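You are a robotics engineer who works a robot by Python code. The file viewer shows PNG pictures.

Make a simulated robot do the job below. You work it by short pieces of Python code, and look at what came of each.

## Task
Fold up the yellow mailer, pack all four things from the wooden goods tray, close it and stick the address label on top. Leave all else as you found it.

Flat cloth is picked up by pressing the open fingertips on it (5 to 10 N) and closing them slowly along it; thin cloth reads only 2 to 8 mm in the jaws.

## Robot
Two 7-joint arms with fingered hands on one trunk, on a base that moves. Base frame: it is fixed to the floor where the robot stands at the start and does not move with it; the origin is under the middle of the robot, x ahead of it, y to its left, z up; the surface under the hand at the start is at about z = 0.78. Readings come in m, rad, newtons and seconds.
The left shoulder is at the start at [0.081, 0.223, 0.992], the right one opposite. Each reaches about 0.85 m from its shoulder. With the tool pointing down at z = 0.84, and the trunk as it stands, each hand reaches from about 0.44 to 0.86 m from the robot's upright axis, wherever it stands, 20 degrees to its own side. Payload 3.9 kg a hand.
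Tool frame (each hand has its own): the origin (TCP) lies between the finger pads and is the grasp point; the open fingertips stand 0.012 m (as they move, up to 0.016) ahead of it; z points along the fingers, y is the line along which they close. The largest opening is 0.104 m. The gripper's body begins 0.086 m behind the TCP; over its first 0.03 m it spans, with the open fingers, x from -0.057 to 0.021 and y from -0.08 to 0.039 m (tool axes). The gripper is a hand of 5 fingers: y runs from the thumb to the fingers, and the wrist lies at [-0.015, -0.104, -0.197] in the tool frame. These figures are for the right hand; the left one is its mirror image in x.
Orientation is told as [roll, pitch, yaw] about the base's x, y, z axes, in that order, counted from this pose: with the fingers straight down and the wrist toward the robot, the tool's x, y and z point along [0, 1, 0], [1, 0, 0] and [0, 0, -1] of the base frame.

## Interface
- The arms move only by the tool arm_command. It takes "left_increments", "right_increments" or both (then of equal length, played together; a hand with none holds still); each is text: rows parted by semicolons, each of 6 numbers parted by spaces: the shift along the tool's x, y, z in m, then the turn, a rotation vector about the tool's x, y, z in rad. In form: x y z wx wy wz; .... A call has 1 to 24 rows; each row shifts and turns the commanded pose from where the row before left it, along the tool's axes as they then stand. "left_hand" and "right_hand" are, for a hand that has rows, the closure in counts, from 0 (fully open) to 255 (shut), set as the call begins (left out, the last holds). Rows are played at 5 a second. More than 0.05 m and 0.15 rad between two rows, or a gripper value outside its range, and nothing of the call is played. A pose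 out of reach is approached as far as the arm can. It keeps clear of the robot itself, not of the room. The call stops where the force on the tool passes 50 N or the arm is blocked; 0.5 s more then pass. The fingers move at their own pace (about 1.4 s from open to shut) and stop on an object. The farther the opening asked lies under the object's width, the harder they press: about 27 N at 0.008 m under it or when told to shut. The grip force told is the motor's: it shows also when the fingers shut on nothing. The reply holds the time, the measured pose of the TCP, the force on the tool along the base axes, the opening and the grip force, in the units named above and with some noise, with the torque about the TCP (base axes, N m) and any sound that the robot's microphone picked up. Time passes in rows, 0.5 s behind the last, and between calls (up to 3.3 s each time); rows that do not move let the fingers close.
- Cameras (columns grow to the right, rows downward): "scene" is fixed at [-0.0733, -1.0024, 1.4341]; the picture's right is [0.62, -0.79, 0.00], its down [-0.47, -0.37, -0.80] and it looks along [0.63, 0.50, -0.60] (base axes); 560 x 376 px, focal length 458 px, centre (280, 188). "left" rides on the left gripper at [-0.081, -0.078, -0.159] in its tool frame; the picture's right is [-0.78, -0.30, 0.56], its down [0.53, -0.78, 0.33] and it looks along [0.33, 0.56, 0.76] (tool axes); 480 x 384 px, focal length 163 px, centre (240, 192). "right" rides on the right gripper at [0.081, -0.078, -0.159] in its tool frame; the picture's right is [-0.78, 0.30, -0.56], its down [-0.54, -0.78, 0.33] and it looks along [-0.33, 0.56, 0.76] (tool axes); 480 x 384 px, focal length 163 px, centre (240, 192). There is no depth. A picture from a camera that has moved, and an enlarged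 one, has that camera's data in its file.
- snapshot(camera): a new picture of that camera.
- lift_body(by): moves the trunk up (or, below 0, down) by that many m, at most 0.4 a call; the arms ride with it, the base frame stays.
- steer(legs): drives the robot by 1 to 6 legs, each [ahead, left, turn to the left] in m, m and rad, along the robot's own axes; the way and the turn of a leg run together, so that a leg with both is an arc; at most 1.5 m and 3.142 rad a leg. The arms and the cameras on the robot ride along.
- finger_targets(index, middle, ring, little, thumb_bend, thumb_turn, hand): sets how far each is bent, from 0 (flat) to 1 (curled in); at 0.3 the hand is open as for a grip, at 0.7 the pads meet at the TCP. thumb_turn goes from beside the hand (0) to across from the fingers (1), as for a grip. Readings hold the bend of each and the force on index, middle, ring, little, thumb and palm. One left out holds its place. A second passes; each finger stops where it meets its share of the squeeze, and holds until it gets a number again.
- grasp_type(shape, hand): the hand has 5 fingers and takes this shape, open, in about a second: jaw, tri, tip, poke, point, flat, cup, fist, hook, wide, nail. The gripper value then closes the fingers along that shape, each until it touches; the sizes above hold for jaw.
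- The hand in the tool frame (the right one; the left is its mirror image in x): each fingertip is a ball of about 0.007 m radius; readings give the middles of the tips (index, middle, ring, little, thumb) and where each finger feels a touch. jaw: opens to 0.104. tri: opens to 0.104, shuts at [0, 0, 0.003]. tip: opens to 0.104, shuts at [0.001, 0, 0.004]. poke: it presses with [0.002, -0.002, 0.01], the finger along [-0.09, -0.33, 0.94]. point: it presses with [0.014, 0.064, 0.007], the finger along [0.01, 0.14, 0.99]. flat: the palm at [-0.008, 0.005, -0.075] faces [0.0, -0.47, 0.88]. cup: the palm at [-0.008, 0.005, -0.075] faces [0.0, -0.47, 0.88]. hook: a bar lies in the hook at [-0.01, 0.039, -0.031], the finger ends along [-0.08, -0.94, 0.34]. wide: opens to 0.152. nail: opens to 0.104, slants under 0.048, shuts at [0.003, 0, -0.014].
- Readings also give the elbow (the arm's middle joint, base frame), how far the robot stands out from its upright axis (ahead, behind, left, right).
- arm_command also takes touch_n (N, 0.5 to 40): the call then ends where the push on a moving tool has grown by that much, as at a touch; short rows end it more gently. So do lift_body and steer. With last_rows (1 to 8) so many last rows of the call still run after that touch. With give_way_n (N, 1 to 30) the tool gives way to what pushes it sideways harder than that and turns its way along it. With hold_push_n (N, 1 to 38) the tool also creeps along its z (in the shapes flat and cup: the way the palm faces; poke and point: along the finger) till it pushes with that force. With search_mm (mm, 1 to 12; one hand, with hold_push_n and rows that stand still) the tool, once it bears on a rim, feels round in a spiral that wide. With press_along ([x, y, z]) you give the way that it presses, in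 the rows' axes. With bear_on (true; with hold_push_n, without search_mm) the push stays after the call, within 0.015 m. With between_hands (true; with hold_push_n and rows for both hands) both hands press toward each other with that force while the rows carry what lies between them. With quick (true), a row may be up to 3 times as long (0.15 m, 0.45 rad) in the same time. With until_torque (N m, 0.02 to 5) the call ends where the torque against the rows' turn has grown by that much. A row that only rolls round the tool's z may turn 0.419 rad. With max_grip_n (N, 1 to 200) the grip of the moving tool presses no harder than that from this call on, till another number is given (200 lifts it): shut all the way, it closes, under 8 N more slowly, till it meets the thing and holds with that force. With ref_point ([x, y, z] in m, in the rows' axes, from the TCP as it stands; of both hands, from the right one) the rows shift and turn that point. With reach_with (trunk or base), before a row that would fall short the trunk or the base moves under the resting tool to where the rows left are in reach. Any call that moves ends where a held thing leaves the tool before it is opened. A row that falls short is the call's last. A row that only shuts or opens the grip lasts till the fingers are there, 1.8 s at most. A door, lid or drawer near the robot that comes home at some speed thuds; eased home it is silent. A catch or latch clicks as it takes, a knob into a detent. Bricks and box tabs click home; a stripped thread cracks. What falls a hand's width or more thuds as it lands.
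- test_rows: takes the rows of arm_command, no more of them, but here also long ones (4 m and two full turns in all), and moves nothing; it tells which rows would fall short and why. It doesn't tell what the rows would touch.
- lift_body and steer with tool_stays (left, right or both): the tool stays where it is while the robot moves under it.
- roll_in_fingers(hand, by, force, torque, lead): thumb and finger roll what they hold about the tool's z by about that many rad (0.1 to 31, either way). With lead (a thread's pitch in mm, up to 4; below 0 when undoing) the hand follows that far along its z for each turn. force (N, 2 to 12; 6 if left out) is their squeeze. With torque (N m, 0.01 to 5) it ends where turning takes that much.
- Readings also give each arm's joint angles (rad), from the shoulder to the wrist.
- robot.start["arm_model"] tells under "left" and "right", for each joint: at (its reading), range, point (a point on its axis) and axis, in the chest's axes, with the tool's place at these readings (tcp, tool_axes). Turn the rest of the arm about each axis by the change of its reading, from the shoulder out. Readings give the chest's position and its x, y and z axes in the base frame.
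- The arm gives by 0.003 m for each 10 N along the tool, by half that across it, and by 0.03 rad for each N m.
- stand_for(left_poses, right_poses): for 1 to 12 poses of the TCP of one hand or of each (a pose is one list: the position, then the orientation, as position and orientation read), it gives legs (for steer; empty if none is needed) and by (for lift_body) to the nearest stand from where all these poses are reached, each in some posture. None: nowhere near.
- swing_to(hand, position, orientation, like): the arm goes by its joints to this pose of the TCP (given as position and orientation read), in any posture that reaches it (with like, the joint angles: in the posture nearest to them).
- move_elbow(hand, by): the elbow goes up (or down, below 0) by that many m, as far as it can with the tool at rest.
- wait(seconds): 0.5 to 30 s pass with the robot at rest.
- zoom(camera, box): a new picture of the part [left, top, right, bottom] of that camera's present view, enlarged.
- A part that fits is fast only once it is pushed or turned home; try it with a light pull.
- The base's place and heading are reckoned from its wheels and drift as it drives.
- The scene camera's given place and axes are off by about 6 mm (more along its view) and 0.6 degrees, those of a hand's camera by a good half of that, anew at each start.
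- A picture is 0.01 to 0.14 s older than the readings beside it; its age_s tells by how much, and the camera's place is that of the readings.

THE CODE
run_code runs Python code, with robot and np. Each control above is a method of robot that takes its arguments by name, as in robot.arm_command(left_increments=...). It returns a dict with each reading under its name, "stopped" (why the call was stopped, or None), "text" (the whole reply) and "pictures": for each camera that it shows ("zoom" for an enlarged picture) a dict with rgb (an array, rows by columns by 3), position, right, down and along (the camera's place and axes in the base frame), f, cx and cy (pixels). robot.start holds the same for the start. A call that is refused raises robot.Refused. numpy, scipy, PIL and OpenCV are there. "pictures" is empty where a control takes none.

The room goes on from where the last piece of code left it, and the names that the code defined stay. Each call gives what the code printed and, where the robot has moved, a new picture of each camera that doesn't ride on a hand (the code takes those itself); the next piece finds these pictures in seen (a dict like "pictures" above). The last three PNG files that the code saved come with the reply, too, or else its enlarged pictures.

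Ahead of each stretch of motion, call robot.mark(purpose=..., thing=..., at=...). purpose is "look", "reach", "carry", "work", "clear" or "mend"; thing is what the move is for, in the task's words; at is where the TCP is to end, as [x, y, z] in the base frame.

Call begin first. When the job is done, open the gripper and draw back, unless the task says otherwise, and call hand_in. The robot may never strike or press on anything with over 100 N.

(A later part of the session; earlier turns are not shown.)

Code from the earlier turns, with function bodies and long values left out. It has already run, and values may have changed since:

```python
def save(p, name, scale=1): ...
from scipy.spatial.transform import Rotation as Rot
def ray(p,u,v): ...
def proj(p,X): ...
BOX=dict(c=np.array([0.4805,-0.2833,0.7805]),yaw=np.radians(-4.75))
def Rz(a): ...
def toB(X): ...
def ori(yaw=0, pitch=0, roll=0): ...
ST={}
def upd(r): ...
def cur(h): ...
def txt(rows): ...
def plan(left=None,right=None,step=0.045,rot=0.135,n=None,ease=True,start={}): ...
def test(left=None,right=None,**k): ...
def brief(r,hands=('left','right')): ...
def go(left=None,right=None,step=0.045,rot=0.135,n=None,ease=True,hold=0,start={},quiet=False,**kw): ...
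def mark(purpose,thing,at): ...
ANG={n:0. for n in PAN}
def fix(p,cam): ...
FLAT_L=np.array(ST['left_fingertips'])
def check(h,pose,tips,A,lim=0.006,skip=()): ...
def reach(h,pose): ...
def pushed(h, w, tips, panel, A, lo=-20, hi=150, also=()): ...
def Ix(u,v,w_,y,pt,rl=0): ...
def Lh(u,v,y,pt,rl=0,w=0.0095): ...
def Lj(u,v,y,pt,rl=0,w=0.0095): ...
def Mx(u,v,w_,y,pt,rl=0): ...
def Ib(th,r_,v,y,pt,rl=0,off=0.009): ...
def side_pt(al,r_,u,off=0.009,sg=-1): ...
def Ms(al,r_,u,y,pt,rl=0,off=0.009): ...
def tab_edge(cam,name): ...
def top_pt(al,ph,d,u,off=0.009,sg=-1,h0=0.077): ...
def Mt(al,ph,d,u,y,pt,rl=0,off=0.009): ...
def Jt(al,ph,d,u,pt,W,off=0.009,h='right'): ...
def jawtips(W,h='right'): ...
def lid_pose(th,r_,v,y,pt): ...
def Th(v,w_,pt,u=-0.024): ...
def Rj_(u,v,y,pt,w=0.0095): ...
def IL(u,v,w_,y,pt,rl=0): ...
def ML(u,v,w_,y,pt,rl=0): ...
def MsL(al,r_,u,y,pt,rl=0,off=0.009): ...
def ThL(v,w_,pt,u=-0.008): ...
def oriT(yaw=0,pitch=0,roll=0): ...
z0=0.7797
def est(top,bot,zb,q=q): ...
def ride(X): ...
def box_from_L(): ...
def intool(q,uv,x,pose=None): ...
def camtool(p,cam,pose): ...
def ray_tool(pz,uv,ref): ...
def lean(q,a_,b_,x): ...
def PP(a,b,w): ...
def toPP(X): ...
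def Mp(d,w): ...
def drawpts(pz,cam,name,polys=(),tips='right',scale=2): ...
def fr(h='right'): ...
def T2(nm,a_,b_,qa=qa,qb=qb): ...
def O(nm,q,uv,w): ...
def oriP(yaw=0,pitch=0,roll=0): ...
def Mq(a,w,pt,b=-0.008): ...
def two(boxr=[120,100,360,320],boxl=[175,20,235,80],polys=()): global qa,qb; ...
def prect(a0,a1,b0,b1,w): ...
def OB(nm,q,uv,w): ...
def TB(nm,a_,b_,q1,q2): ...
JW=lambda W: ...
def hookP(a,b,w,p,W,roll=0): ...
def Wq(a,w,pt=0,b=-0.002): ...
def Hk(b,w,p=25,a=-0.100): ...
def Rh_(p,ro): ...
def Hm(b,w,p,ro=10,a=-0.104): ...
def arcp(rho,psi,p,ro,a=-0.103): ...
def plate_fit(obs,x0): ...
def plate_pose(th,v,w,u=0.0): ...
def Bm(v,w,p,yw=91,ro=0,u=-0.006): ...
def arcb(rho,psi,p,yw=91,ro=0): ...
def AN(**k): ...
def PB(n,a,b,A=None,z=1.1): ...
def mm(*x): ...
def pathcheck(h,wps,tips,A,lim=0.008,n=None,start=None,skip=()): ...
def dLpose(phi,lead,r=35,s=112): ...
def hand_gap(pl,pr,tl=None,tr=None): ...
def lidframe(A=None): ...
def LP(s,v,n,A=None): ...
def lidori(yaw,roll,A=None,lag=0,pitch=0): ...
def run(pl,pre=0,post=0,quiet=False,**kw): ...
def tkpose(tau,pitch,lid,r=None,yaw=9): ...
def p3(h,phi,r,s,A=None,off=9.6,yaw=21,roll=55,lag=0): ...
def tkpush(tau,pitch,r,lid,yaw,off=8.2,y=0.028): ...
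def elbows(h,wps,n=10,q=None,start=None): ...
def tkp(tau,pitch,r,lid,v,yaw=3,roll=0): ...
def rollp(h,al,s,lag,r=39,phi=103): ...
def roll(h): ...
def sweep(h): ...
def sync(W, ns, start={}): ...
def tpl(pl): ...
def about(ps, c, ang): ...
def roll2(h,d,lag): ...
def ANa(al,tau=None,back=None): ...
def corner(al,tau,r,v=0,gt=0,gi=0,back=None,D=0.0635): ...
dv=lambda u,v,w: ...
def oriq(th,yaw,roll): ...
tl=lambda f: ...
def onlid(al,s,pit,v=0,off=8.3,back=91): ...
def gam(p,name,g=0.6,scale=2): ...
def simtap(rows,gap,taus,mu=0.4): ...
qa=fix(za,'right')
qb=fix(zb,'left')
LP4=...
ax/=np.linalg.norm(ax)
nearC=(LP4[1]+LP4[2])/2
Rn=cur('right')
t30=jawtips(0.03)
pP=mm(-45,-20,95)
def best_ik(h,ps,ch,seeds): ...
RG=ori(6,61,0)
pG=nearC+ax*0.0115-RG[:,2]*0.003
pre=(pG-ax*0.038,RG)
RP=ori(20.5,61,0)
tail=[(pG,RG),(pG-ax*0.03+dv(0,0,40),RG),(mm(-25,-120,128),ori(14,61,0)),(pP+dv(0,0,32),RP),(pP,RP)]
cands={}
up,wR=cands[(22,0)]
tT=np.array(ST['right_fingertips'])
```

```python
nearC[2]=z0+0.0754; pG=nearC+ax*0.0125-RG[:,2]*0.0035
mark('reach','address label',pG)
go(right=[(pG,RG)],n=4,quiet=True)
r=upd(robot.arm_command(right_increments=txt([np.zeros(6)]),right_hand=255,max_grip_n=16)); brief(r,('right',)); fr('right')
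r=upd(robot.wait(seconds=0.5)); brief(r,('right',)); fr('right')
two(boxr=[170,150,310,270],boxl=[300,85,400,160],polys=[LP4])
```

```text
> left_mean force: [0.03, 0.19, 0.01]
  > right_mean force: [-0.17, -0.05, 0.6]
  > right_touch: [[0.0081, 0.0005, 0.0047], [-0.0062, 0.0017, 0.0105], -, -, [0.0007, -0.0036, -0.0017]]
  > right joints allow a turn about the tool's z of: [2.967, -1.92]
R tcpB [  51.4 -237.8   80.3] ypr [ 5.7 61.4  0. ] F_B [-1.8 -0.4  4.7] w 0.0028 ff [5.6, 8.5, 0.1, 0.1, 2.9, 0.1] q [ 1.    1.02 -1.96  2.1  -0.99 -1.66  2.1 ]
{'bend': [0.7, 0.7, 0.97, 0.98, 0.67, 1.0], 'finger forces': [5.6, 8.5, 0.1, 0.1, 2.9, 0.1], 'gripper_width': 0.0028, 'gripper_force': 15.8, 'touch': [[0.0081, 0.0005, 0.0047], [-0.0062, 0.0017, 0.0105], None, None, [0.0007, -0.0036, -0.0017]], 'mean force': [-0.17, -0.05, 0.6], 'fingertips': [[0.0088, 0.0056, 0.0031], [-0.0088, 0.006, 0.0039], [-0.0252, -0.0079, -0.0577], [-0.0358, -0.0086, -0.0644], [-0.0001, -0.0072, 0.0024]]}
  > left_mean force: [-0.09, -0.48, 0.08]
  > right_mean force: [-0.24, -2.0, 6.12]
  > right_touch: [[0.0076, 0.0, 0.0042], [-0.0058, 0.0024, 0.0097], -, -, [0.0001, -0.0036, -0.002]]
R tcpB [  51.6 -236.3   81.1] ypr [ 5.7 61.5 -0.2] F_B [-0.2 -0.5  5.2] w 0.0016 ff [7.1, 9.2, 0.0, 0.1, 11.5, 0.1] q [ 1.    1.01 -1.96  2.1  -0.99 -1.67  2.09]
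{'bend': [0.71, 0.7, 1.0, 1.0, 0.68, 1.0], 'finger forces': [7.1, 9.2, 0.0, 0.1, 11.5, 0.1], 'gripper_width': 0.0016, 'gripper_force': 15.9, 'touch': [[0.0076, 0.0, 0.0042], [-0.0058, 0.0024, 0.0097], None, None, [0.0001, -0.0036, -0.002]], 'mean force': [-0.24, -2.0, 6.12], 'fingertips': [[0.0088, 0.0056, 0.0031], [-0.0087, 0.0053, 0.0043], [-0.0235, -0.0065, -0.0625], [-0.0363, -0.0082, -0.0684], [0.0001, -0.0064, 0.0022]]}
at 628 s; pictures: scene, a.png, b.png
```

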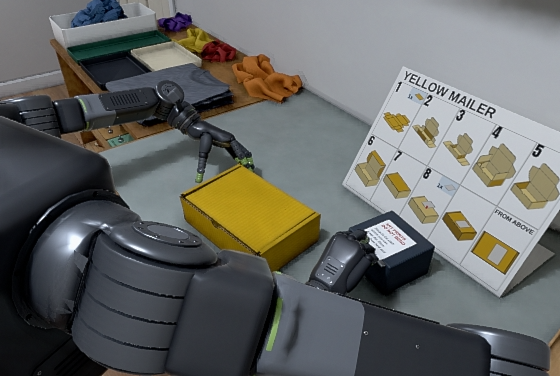

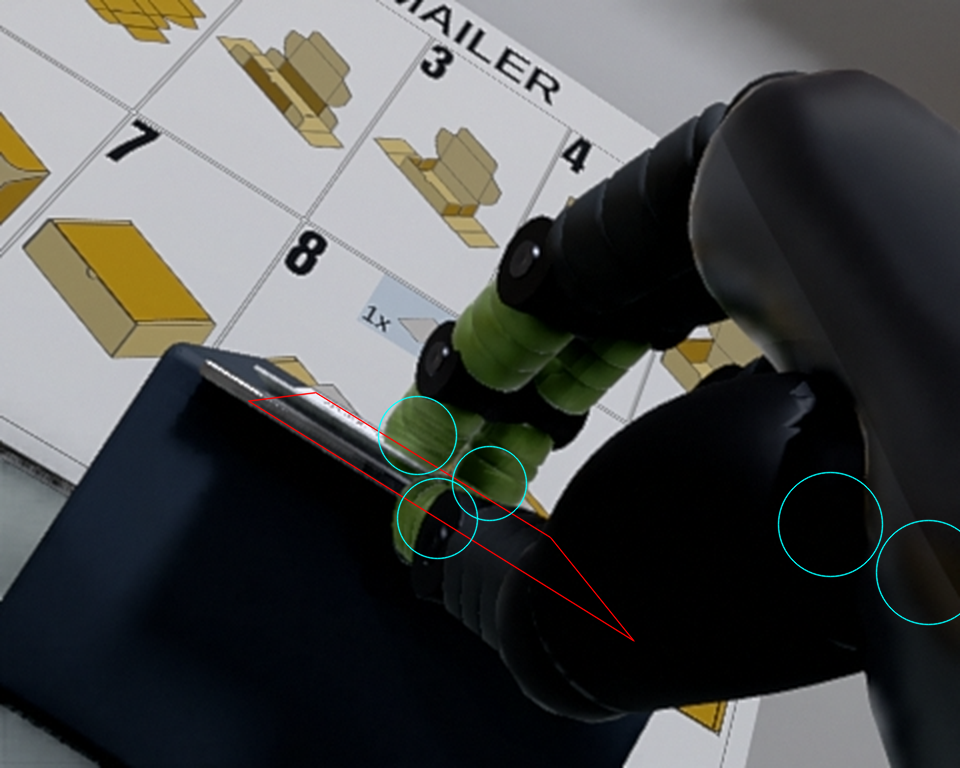

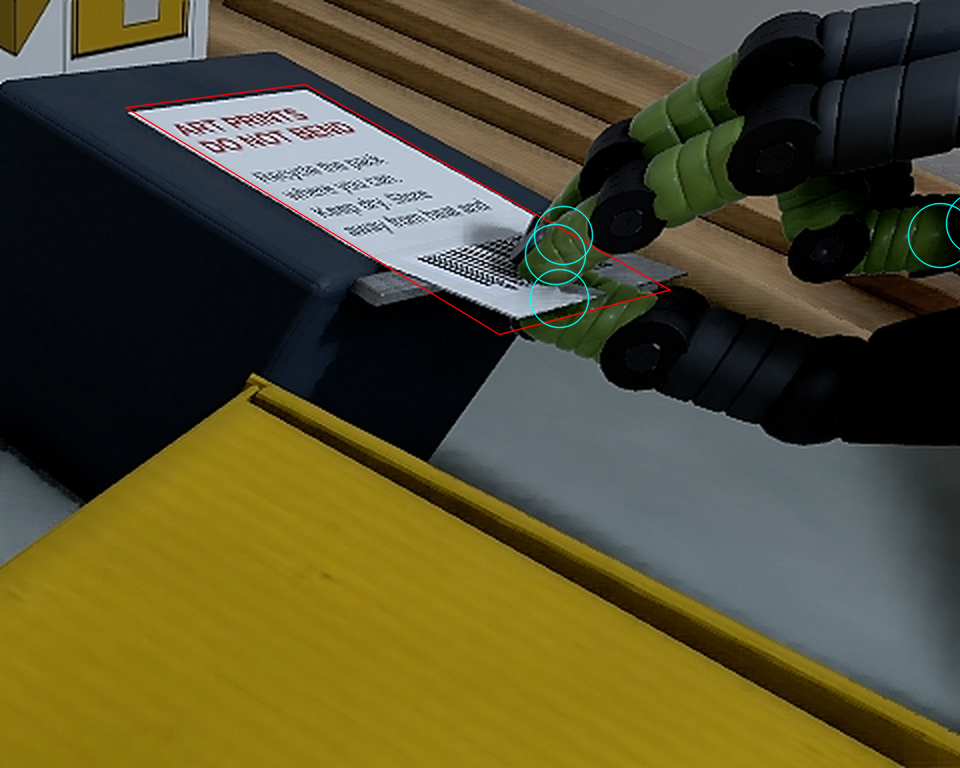

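```python
mark('work','address label',pG+ax*0.013+dv(0,0,62))
p,R=cur('right'); go(right=[(pG+ax*0.007+dv(0,0,32),RG)],n=6,hold=2,touch_n=14); fr('right')
two(boxr=[170,150,310,270],boxl=[300,60,410,160],polys=[LP4]); zs=robot.zoom(camera='scene',box=[310,185,450,305])['pictures']['zoom']; save(zs,'s.png',2)
```

```text
> left_mean force: [-0.06, 0.39, 0.63]
  > right_mean force: [0.03, 0.04, 0.07]
  > right_touch: [[0.0094, 0.0006, 0.0027], [-0.0083, -0.003, 0.0018], -, -, [-0.0003, -0.0013, 0.0015]]
  > right joints allow a turn about the tool's z of: [2.793, -1.571]
L tcpB [ 51.9 143.1  46. ] ypr [-29.3  -0.2 -44.8] F_B [ 0.6  0.3 -0.8] w 0.1025 ff [0.0, 0.1, 0.0, 0.0, 0.0, 0.0] q [ 1.14  0.46 -1.16  0.82  2.12 -1.2  -0.49]
R tcpB [  61.3 -242.5  104.6] ypr [ 5.7 60.8 -0.3] F_B [-0.3 -0.5  0.4] w 0.0017 ff [6.7, 5.5, 0.1, 0.0, 12.2, 0.1] q [ 1.04  1.08 -1.93  2.17 -0.95 -1.61  2.06]
{'bend': [0.71, 0.72, 1.0, 1.0, 0.68, 1.0], 'finger forces': [6.7, 5.5, 0.1, 0.0, 12.2, 0.1], 'gripper_width': 0.0017, 'gripper_force': 16.5, 'touch': [[0.0094, 0.0006, 0.0027], [-0.0083, -0.003, 0.0018], None, None, [-0.0003, -0.0013, 0.0015]], 'mean force': [0.03, 0.04, 0.07], 'fingertips': [[0.0088, 0.0056, 0.0031], [-0.0102, 0.0014, 0.0029], [-0.0252, -0.0035, -0.0652], [-0.0368, -0.0052, -0.0709], [0.001, -0.0079, 0.0008]]}
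at 630 s; pictures: scene, a.png, b.png, s.png
```

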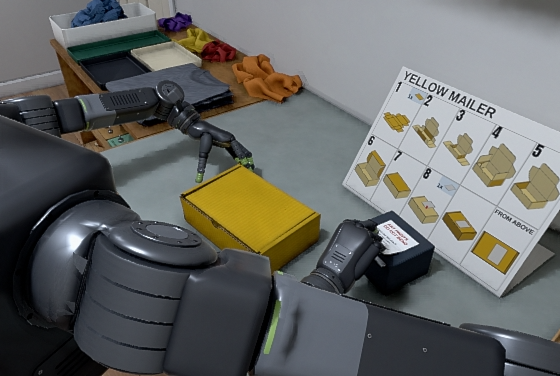

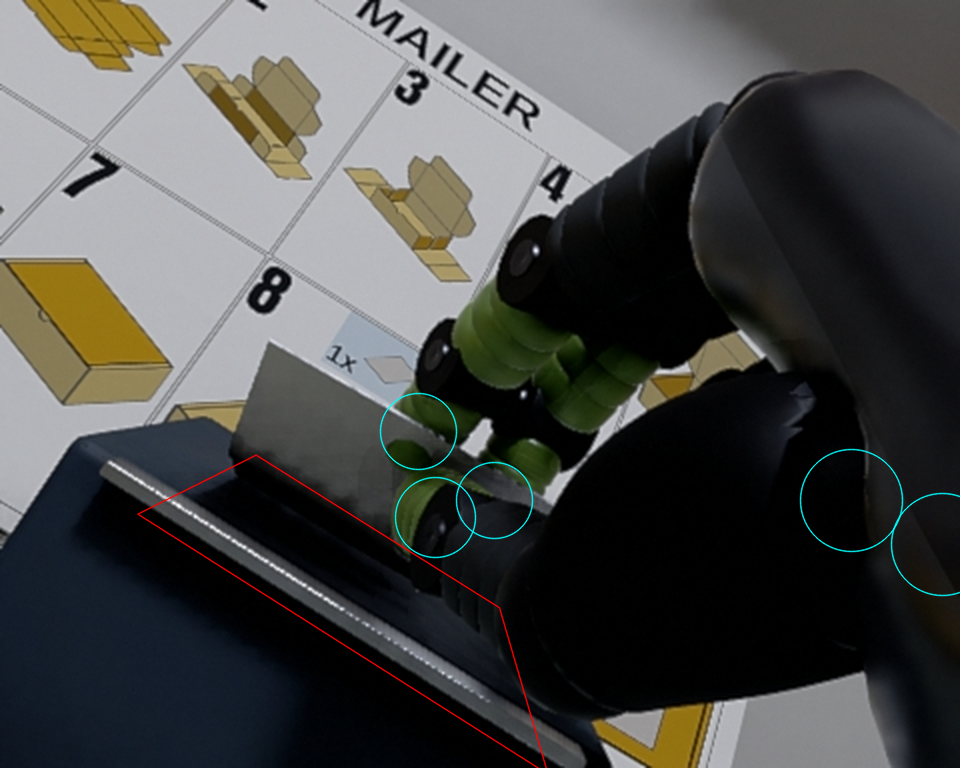

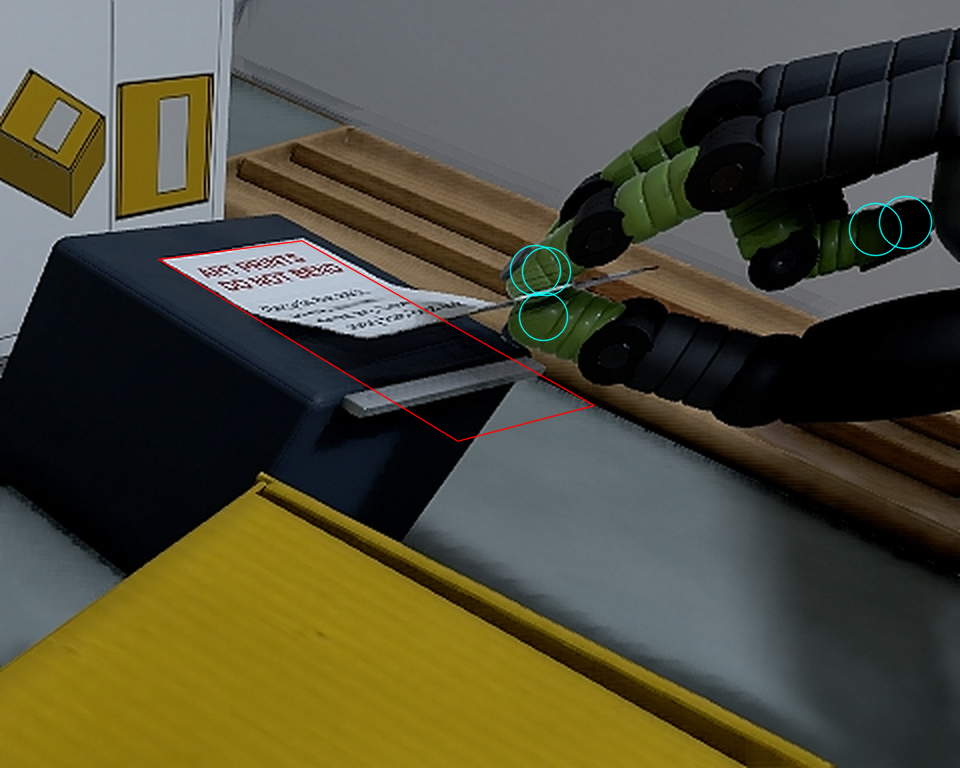

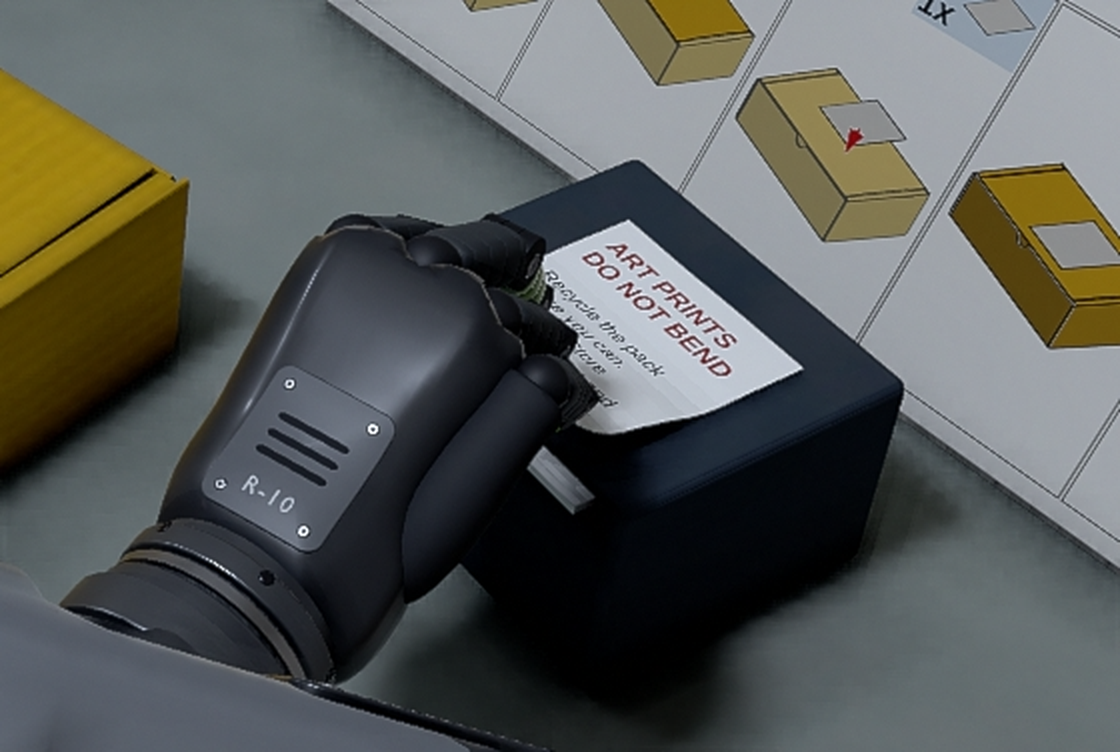

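```python
Wp=[(pG+ax*0.022+dv(0,0,65),ori(8,61,0)),(pG+ax*0.028+dv(0,0,100),ori(12,62,0))]
if tpl(plan(right=Wp,n=9)):
    go(right=Wp,n=9,hold=2,touch_n=10); fr('right')
    two(boxr=[150,140,330,300],boxl=[290,30,420,150]); zs=robot.zoom(camera='scene',box=[310,165,460,305])['pictures']['zoom']; save(zs,'s.png',2)
```

```text
every row is in reach
  > left_mean force: [-0.07, 0.48, -0.07]
  > right_mean force: [-0.19, 0.17, 0.22]
  > right_touch: [[0.0091, -0.0006, 0.0015], [-0.0099, -0.002, 0.0031], -, -, [0.0004, -0.0013, 0.002]]
  > right joints allow a turn about the tool's z of: [2.443, -1.222]
L tcpB [ 51.9 143.3  45.8] ypr [-29.3  -0.2 -44.8] F_B [-1.2 -0.2  1.1] w 0.1025 ff [0.0, 0.0, 0.0, 0.1, 0.1, 0.0] q [ 1.14  0.45 -1.16  0.8   2.12 -1.2  -0.5 ]
R tcpB [  78.  -243.9  178.5] ypr [12.3 61.6  0. ] F_B [-0.2 -0.8  0.3] w 0.0022 ff [7.1, 6.0, 0.1, 0.1, 13.1, 0.0] q [ 1.18  1.26 -1.87  2.29 -0.9  -1.35  2.05]
{'bend': [0.71, 0.71, 1.0, 1.0, 0.68, 1.0], 'finger forces': [7.1, 6.0, 0.1, 0.1, 13.1, 0.0], 'gripper_width': 0.0022, 'gripper_force': 15.9, 'touch': [[0.0091, -0.0006, 0.0015], [-0.0099, -0.002, 0.0031], None, None, [0.0004, -0.0013, 0.002]], 'mean force': [-0.19, 0.17, 0.22], 'fingertips': [[0.0098, 0.0042, 0.0014], [-0.0098, 0.0025, 0.0032], [-0.0252, -0.0035, -0.0652], [-0.0368, -0.0052, -0.0709], [-0.0001, -0.0068, 0.0007]]}
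at 634 s; pictures: scene, a.png, b.png, s.png
```

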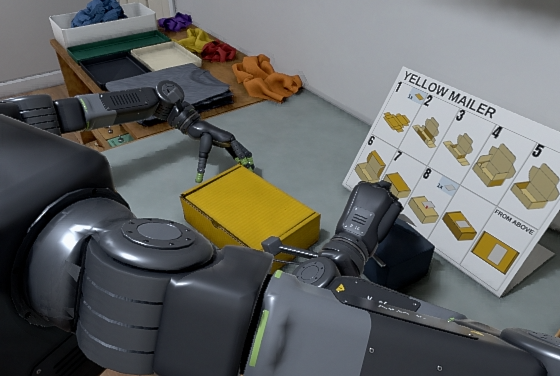

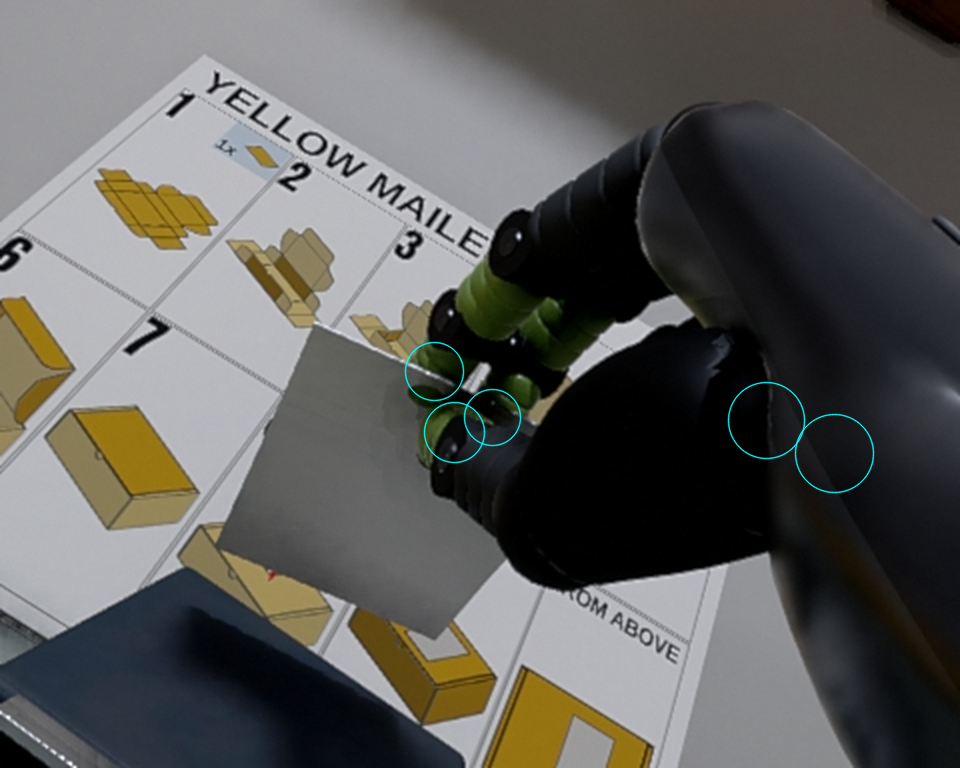

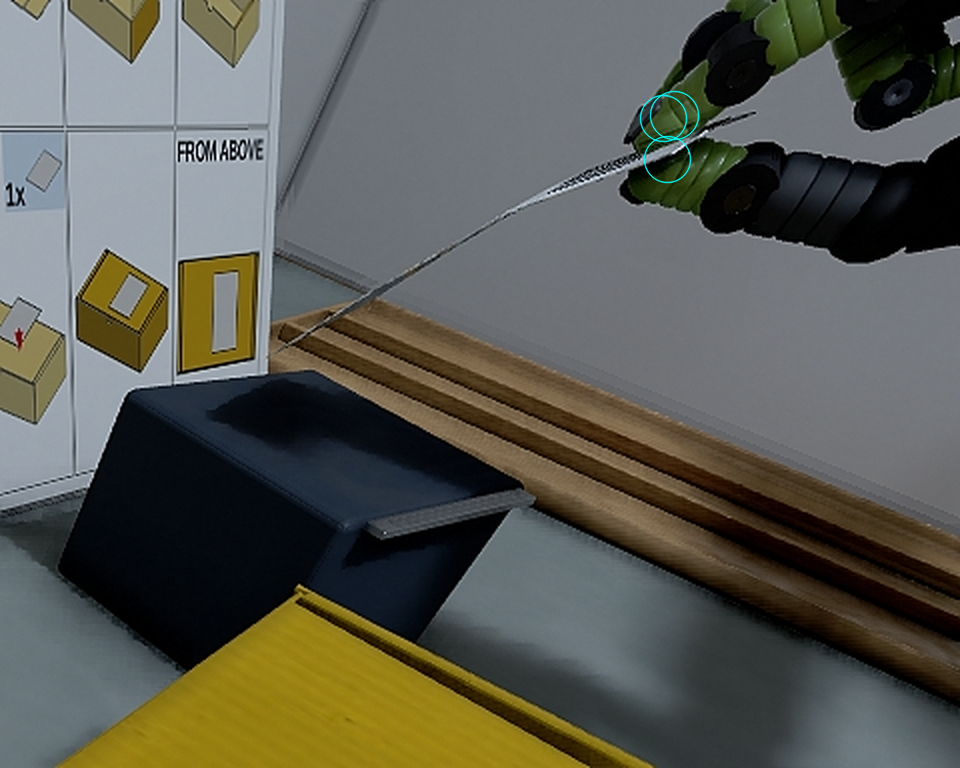

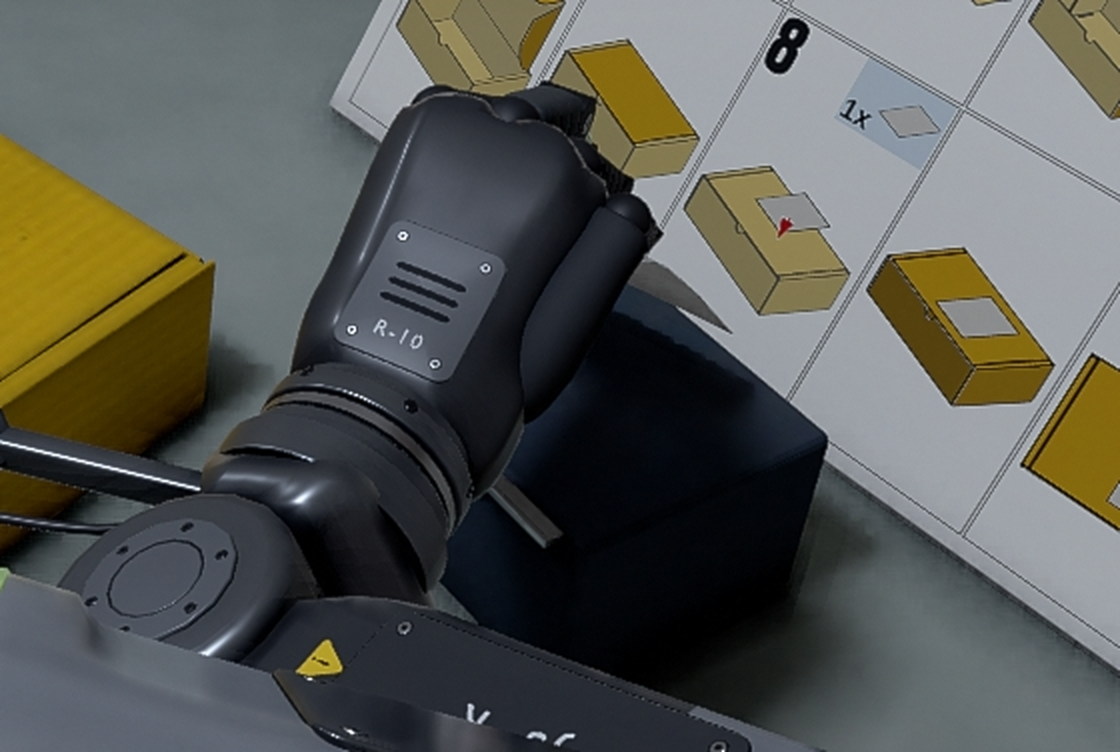

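```python
qs=fix(zs,'scene')
cFL=TB('FL r-l',(218,546),(276,353),qa,qb); cFR=TB('FR r-s',(434,638),(731,333),qa,qs)
print('FR in left cam',np.round(proj(qb,cFR)*2))
# near left corner: on the right camera's ray, 76 mm from the near right corner seen by the left camera
d=(cFL-cFR); print('far edge',np.round(d@Rz(BOX['yaw'])*1000,1),np.linalg.norm(d))
o1,d1=ray(qa,316/2,323/2); o2,d2=ray(qb,755/2,114/2)
x=np.linalg.lstsq(np.stack([d1,-d2],1),o2-o1+d/np.linalg.norm(d)*0.076,rcond=None)[0]; cNL=o1+x[0]*d1; cNR=o2+x[1]*d2
print('NL',np.round(toB(cNL)*1000,1),'NR',np.round(toB(cNR)*1000,1),np.round((cNL-cNR)@Rz(BOX['yaw'])*1000,1),'NL in left',np.round(proj(qb,cNL)*2))
p,R=cur('right'); LAB=np.array([(c-p)@R for c in (cFL,cNL,cNR,cFR)]); print(np.round(LAB*1000,1)); print('chord',np.linalg.norm(cFL-cNL),np.linalg.norm(cFR-cNR))
```

```text
FL r-l [ 147.2 -215.9  101.1] 0.0003
FR r-s [ 150.2 -290.1  107.2] 0.0002
FR in left cam [355. 303.]
far edge [-3.  74.3 -6.1] 0.07457668074894401
NL [  63.4 -204.2  177.9] NR [  66.4 -279.9  183.5] [-3.  75.7 -5.6] NL in left [701. 157.]
[[ 12.6 -33.1 101.6]
 [ 41.9  -3.4  -4.9]
 [-32.7  -4.6 -19.1]
 [-60.6 -33.8  87.4]]
chord 0.11431584609407969 0.11385860674172775
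at 634 s; pictures: none, as the robot has not moved
```

```python
print(np.round(np.array(FLAT_L)*1000))
p,R=cur('right')
Rb=Rz(BOX['yaw']); Q=Rb@Rot.from_euler('x',4.0,degrees=True).as_matrix()@Rb.T
RP=Q@R; far=(LAB[0]+LAB[3])/2
WL=0.0737   # lid top at mid depth
hov=(mm(57,-20,WL*1000+16)-RP@far,RP); print('hover',np.round(toB(hov[0])*1000,1),np.round(toB(hov[0]+LAB@RP.T)*1000,1).tolist())
wR=[(mm(40,-130,182),Rz(np.radians(4))@RP),hov]
dn=[(mm(-14,-20,146),RP),(mm(-32,-20,116),RP),(mm(-41,-20,99),RP)]
out=[(mm(-75,-22,106),RP),(mm(-95,-110,125),Rz(np.radians(8))@RP)]
pl=plan(right=wR+dn+out,n=24); tpl(pl); elbows('right',wR+dn+out,n=8)
print(check('right',dn[-1],ST['right_fingertips'],ANG,0.02))
RF=ori(-72,6,0); FT=np.array(FLAT_L); 
def flatp(u,v,h,R=None,i=1): R=RF if R is None else R; return (mm(u,v,WL*1000+7.5+h)-R@FT[i],R)
for ps in (flatp(42,-20,0),flatp(42,25,45)): print(np.round(toB(ps[0])*1000),np.round(toB(ps[0]+FT@ps[1].T)*1000).tolist(),'%.2f'%reach('left',ps),check('left',ps,FT,ANG,0.012),hand_gap(ps,dn[-1],FT),hand_gap(ps,hov,FT))
```

```text
[[-11.  91. -20.]
 [ 10.  99. -12.]
 [ 32.  92. -18.]
 [ 55.  71. -30.]
 [-46.  54. -45.]]
hover [-13.7 -16.1 164.5] [[55.5, 17.3, 89.3], [-28.4, 23.5, 166.7], [-25.4, -52.3, 167.0], [58.5, -57.3, 90.1]]
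every row is in reach
  el [-180. -574.  316.] wr [-137. -306.  181.] [ 1.18  1.26 -1.87  2.29 -0.9  -1.35  2.05] e0.000
  el [-159. -554.  302.] wr [-145. -276.  181.] [ 1.17  1.16 -1.87  2.3  -0.88 -1.41  2.01] e0.000
  el [-124. -507.  274.] wr [-164. -222.  180.] [ 1.15  0.96 -1.85  2.31 -0.86 -1.54  1.92] e0.000
  el [ -96. -440.  240.] wr [-190. -159.  178.] [ 1.11  0.72 -1.82  2.28 -0.83 -1.71  1.78] e0.000
  el [ -88. -362.  206.] wr [-221.  -92.  170.] [ 1.06  0.46 -1.8   2.17 -0.84 -1.87  1.67] e0.000
  el [-106. -346.  176.] wr [-243.  -82.  119.] [ 0.96  0.39 -1.87  2.05 -0.94 -1.91  1.73] e0.000
  el [-133. -339.  143.] wr [-293.  -85.  105.] [ 0.83  0.35 -1.89  2.07 -1.09 -1.98  1.65] e0.000
  el [-129. -405.  166.] wr [-305. -163.  119.] [ 0.86  0.56 -2.02  2.29 -1.2  -1.95  1.68] e0.000
  el [-130. -444.  188.] wr [-299. -201.  123.] [ 0.89  0.69 -2.09  2.35 -1.24 -1.89  1.76] e0.000
['front:th0.6 +9in@(-171,-27)', 'lid:th0.8 +10out@(296,-25)', 'tuck:th0.8 +12in@(284,-25)']
[ 3. 69. 59.] [[20.0, -18.0, 88.0], [42.0, -20.0, 81.0], [61.0, -6.0, 86.0], [76.0, 22.0, 97.0], [-26.0, 9.0, 109.0]] 0.49 ['lid:mid1.0 -0out@(187,-20)'] ('th1.0', 'idx1.0', 8) ('idx0.5', 'th1.0', 35)
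[  3. 114. 104.] [[20.0, 27.0, 133.0], [42.0, 25.0, 126.0], [61.0, 39.0, 131.0], [76.0, 67.0, 142.0], [-26.0, 54.0, 154.0]] 0.49 [] ('th1.0', 'idx0.5', 58) ('idx0.8', 'idx1.0', 40)
at 634 s; pictures: scene
```

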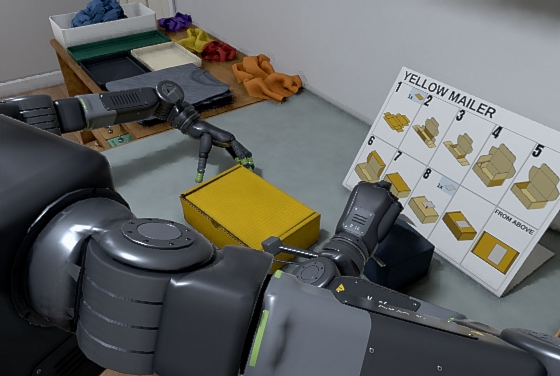

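```python
Ln=cur('left'); RW=ori(-90,0,0)
Lh=(mm(45,112,150),ori(-82,0,-8))
wL=[(Ln[0]+dv(4,14,30),Ln[1]),(mm(54,150,125),ori(-52,0,-30)),Lh]
pathcheck('left',wL,ST['left_fingertips'],ANG,0.012)
print(hand_gap(Lh,hov),hand_gap((mm(43,-20,86),RW),dn[-1],jawtips(0.025,'left')),reach('left',(mm(43,-20,86),RW)))
pl=plan(left=wL,right=wR,step=0.035)
if tpl(pl):
    mark('carry','address label',dn[-1][0])
    run(pl,post=2); fr('right'); print(np.round(toB(ST['right_elbow'])*1000),np.round(toB(ST['left_elbow'])*1000))
    p,R=cur('right'); tgt=[mm(57,18,73.7),mm(-57,18,73),mm(-57,-58,73),mm(57,-58,73.7)]
    two(boxr=[130,130,330,320],boxl=[200,100,440,300],polys=[p+LAB@R.T,tgt]); zs=robot.zoom(camera='scene',box=[170,120,350,290])['pictures']['zoom']; drawpts(zs,'scene','s.png',[p+LAB@R.T,tgt])
```

```text
l 0 [ 52. 143.  46.] reach 0.60 []
l 1 [ 55. 155.  67.] reach 0.60 []
l 2 [ 56. 156.  98.] reach 0.59 []
l 3 [ 55. 155. 109.] reach 0.60 []
l 4 [ 55. 153. 117.] reach 0.60 []
l 5 [ 54. 151. 124.] reach 0.60 []
l 6 [ 53. 147. 131.] reach 0.60 []
l 7 [ 52. 141. 138.] reach 0.60 []
l 8 [ 50. 134. 143.] reach 0.59 []
l 9 [ 48. 126. 148.] reach 0.58 []
l 10 [ 46. 116. 150.] reach 0.57 []
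l 11 [ 45. 112. 150.] reach 0.57 []
('idx0.8', 'idx1.0', 71) ('idx0.8', 'mid1.0', 57) 0.5552233079302086
every row is in reach
  > left_mean force: [-0.15, 0.1, 0.34]
  > right_mean force: [-0.04, 0.05, 0.09]
  > right_touch: [[0.0095, -0.0011, 0.0025], [-0.0102, -0.0011, 0.0027], -, -, [0.0, -0.0018, 0.0016]]
  > left joints allow a turn about the tool's z of: [0.698, -3.665]
  > right joints allow a turn about the tool's z of: [1.396, -3.316]
L tcpB [ 43.4 113.7 149.5] ypr [-82.   -0.   -7.9] F_B [-0.2 -0.3  0.3] w 0.1025 ff [0.0, 0.0, 0.1, 0.0, 0.0, 0.0] q [ 1.43  0.37 -1.24  1.03  1.91 -1.49 -1.04]
R tcpB [-12.5 -15.9 165. ] ypr [12.4 62.6  4. ] F_B [-0.1  0.1  0.2] w 0.0021 ff [6.6, 5.8, 0.1, 0.0, 13.0, 0.0] q [ 0.92  0.43 -1.68  2.14 -0.94 -1.8   1.58]
{'bend': [0.71, 0.71, 1.0, 1.0, 0.68, 1.0], 'finger forces': [6.6, 5.8, 0.1, 0.0, 13.0, 0.0], 'gripper_width': 0.0021, 'gripper_force': 15.7, 'touch': [[0.0095, -0.0011, 0.0025], [-0.0102, -0.0011, 0.0027], None, None, [0.0, -0.0018, 0.0016]], 'mean force': [-0.04, 0.05, 0.09], 'fingertips': [[0.0098, 0.0042, 0.0014], [-0.0098, 0.0025, 0.0032], [-0.0252, -0.0035, -0.0652], [-0.0368, -0.0052, -0.0709], [-0.0001, -0.0068, 0.0007]]}
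[-112. -360.  171.] [-223.  301.  314.]
at 638 s; pictures: scene, a.png, b.png, s.png
```

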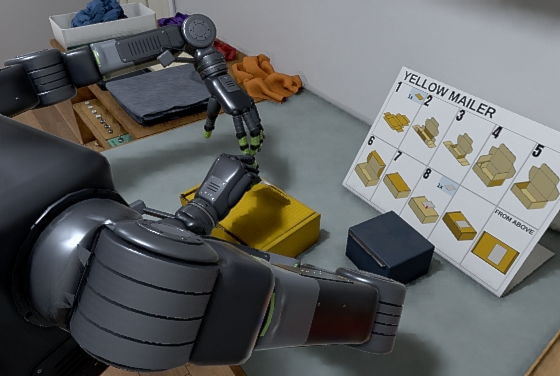

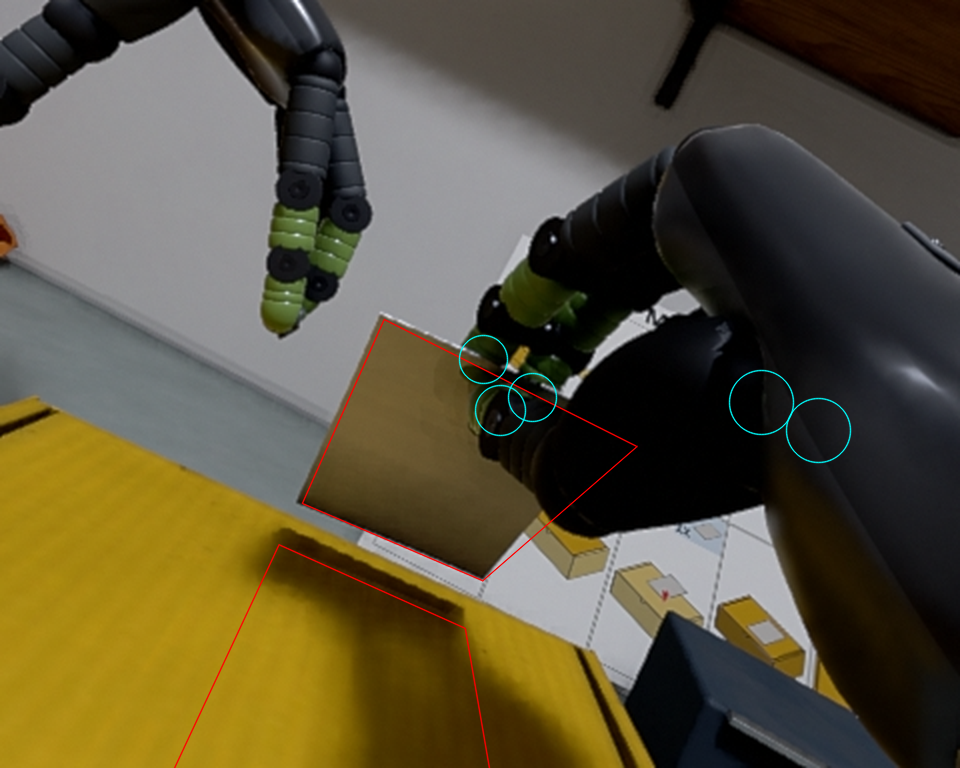

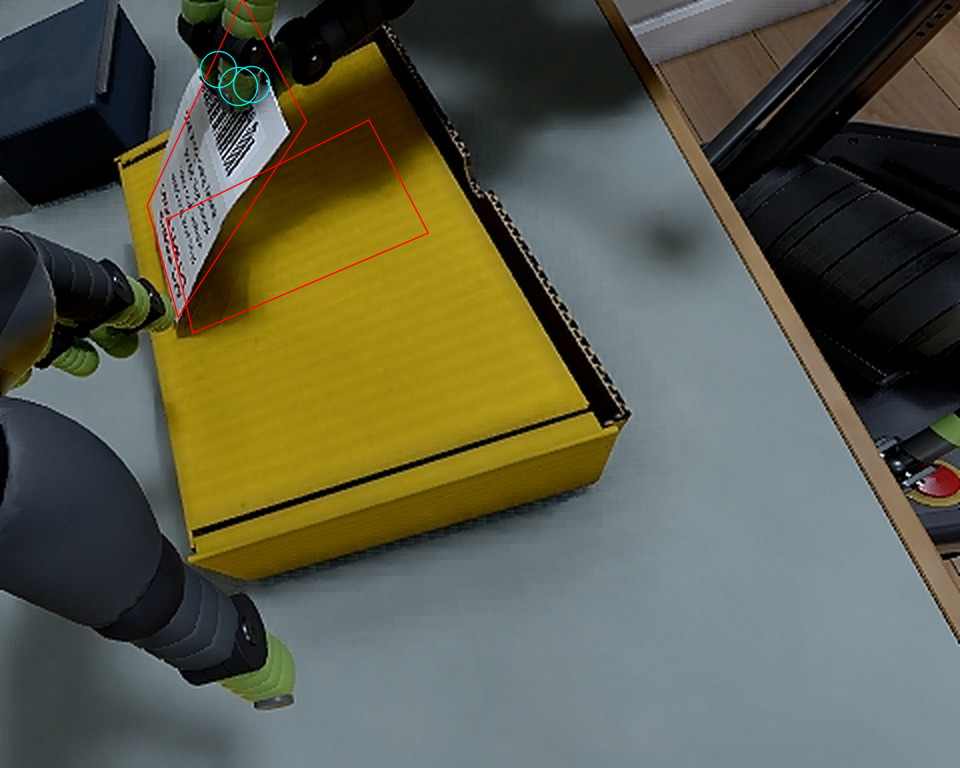

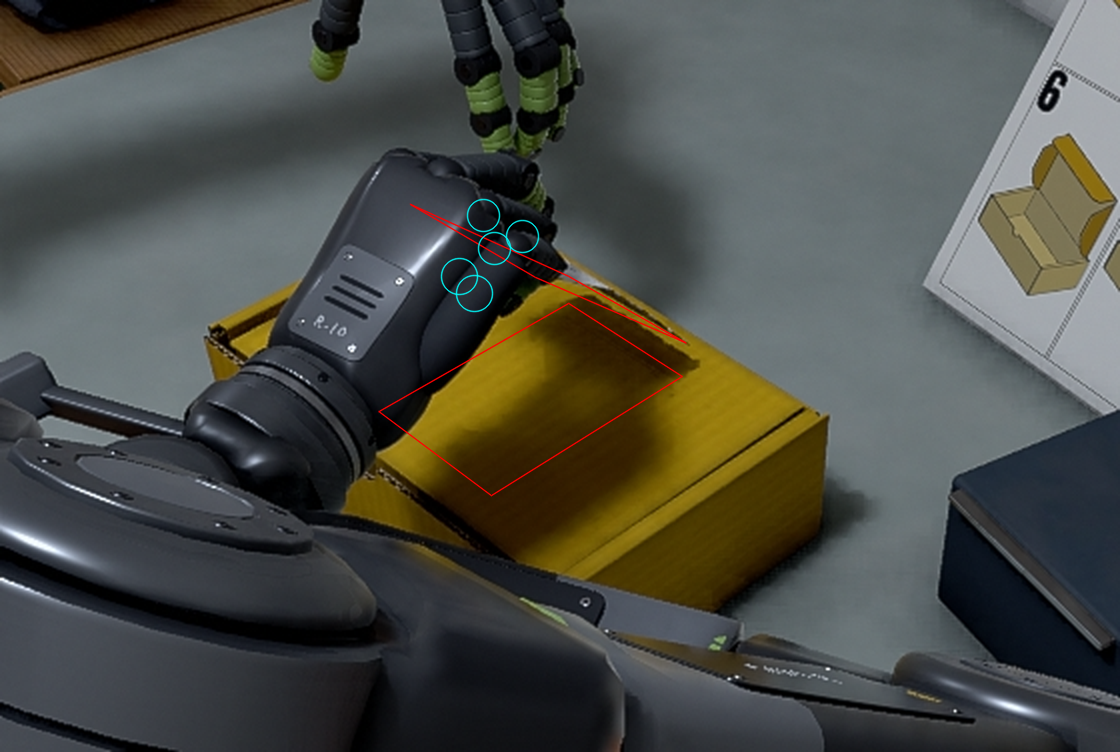

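```python
cFL=TB('FL',(297,501),(178,320),qa,qb); cFR=TB('FR',(484,579),(151,208),qa,qb); cNL=TB('NL',(381,314),(290,133),qa,qb)
for nm,uv,w in (('lid BL',(192,530),0.0747),('lid FL',(588,407),0.072),('lid BR',(124,168),0.0747),('lid FR',(377,44),0.072)): OB(nm,qb,uv,w)
TB('lid BL',(54,410),(192,530),qa,qb); TB('lid BR',(578,650),(124,168),qa,qb)
print('side',np.round((cFL-cNL)@Rb*1000,1),'far',np.round((cFL-cFR)@Rb*1000,1))
```

```text
FL [57.1 19.5 90.1] 0.0004
FR [ 58.6 -55.6  90.9] 0.0014
NL [-21.3  25.1 167.5] 0.0001
lid BL [ 76.5 109.7  74.7]
lid FL [-76.4 110.4  72. ]
lid BR [  75.5 -111.3   74.7]
lid FR [ -77.7 -105.8   72. ]
lid BL [ 74.4 111.9  78. ] 0.0013
lid BR [  75.2 -110.8   76. ] 0.0007
side [ 78.3  -5.6 -77.4] far [-1.6 75.1 -0.8]
at 638 s; pictures: none, as the robot has not moved
```

```python
RP2=Rz(np.radians(1.5))@cur('right')[1]
dn=[(mm(-13.3,-20,148),RP2),(mm(-25,-20.3,134),RP2),(mm(-34,-20.5,116),RP2),(mm(-41,-20.5,100),RP2)]
wL=[(mm(46,104,149),ori(-84,0,-6)),(mm(47,78,144),ori(-87,0,-3)),(mm(46,28,130),RW),(mm(44,-18,112),RW)]
print([hand_gap(a,b,jawtips(0.06,'left')) for a,b in zip(wL,dn)])
pl=sync({'left':wL,'right':dn},[3,3,3,4])
if tpl(pl):
    run(pl,post=2,left_hand=194); fr('right'); fr('left'); print(np.round(toB(ST['right_elbow'])*1000),np.round(toB(ST['left_elbow'])*1000))
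    two(boxr=[130,130,330,320],boxl=[220,120,400,300],polys=[tgt]); zs=robot.zoom(camera='scene',box=[190,140,330,260])['pictures']['zoom']; drawpts(zs,'scene','s.png',[tgt])
```

```text
[('idx0.8', 'idx1.0', 75), ('idx0.8', 'idx1.0', 67), ('idx1.0', 'mid1.0', 56), ('idx1.0', 'mid1.0', 63)]
every row is in reach
  > left_mean force: [0.09, 0.02, -0.36]
  > right_mean force: [1.28, 0.0, -0.47]
  > right_touch: [[0.0084, -0.0008, 0.002], [-0.0104, -0.0021, 0.0028], -, -, [-0.0009, -0.0017, 0.0026]]
  > left joints allow a turn about the tool's z of: [0.873, -3.491]
  > right joints allow a turn about the tool's z of: [1.571, -3.142]
L tcpB [ 46.7 -17.2 113.8] ypr [-89.8  -0.2  -0.2] F_B [-0.2 -0.2  0.1] w 0.0242 ff [0.1, 0.0, 0.0, 0.1, 0.0, 0.1] q [ 1.37  0.19 -1.3   1.14  1.78 -1.29 -1.  ]
R tcpB [-40.8 -19.5  98.8] ypr [13.7 62.5  4. ] F_B [ 2.4  1.6 -0.2] w 0.0014 ff [6.1, 6.1, 0.0, 0.0, 12.3, 0.0] q [ 0.7   0.43 -1.66  2.02 -1.14 -1.7   1.65]
{'bend': [0.71, 0.71, 1.0, 1.0, 0.69, 1.0], 'finger forces': [6.1, 6.1, 0.0, 0.0, 12.3, 0.0], 'gripper_width': 0.0014, 'gripper_force': 15.8, 'touch': [[0.0084, -0.0008, 0.002], [-0.0104, -0.0021, 0.0028], None, None, [-0.0009, -0.0017, 0.0026]], 'mean force': [1.28, 0.0, -0.47], 'fingertips': [[0.0082, 0.0033, 0.0028], [-0.0098, 0.0025, 0.0032], [-0.0252, -0.0035, -0.0652], [-0.0368, -0.0052, -0.0709], [0.0003, -0.0068, 0.0018]]}
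{'bend': [0.61, 0.6, 0.61, 0.6, 0.6, 1.0], 'finger forces': [0.1, 0.0, 0.0, 0.1, 0.0, 0.1], 'gripper_width': 0.0242, 'gripper_force': 0.0, 'touch': [[-0.0065, 0.0211, 0.0063], None, None, None, [-0.0041, -0.0319, 0.0121]], 'mean force': [0.09, 0.02, -0.36], 'fingertips': [[-0.0057, 0.0188, 0.0036], [0.0103, 0.0208, 0.004], [0.0278, 0.0196, -0.0002], [0.0429, 0.0219, -0.0125], [0.0003, -0.0208, 0.0037]]}
[-162. -375.  123.] [-197.  248.  291.]
at 641 s; pictures: scene, a.png, b.png, s.png
```

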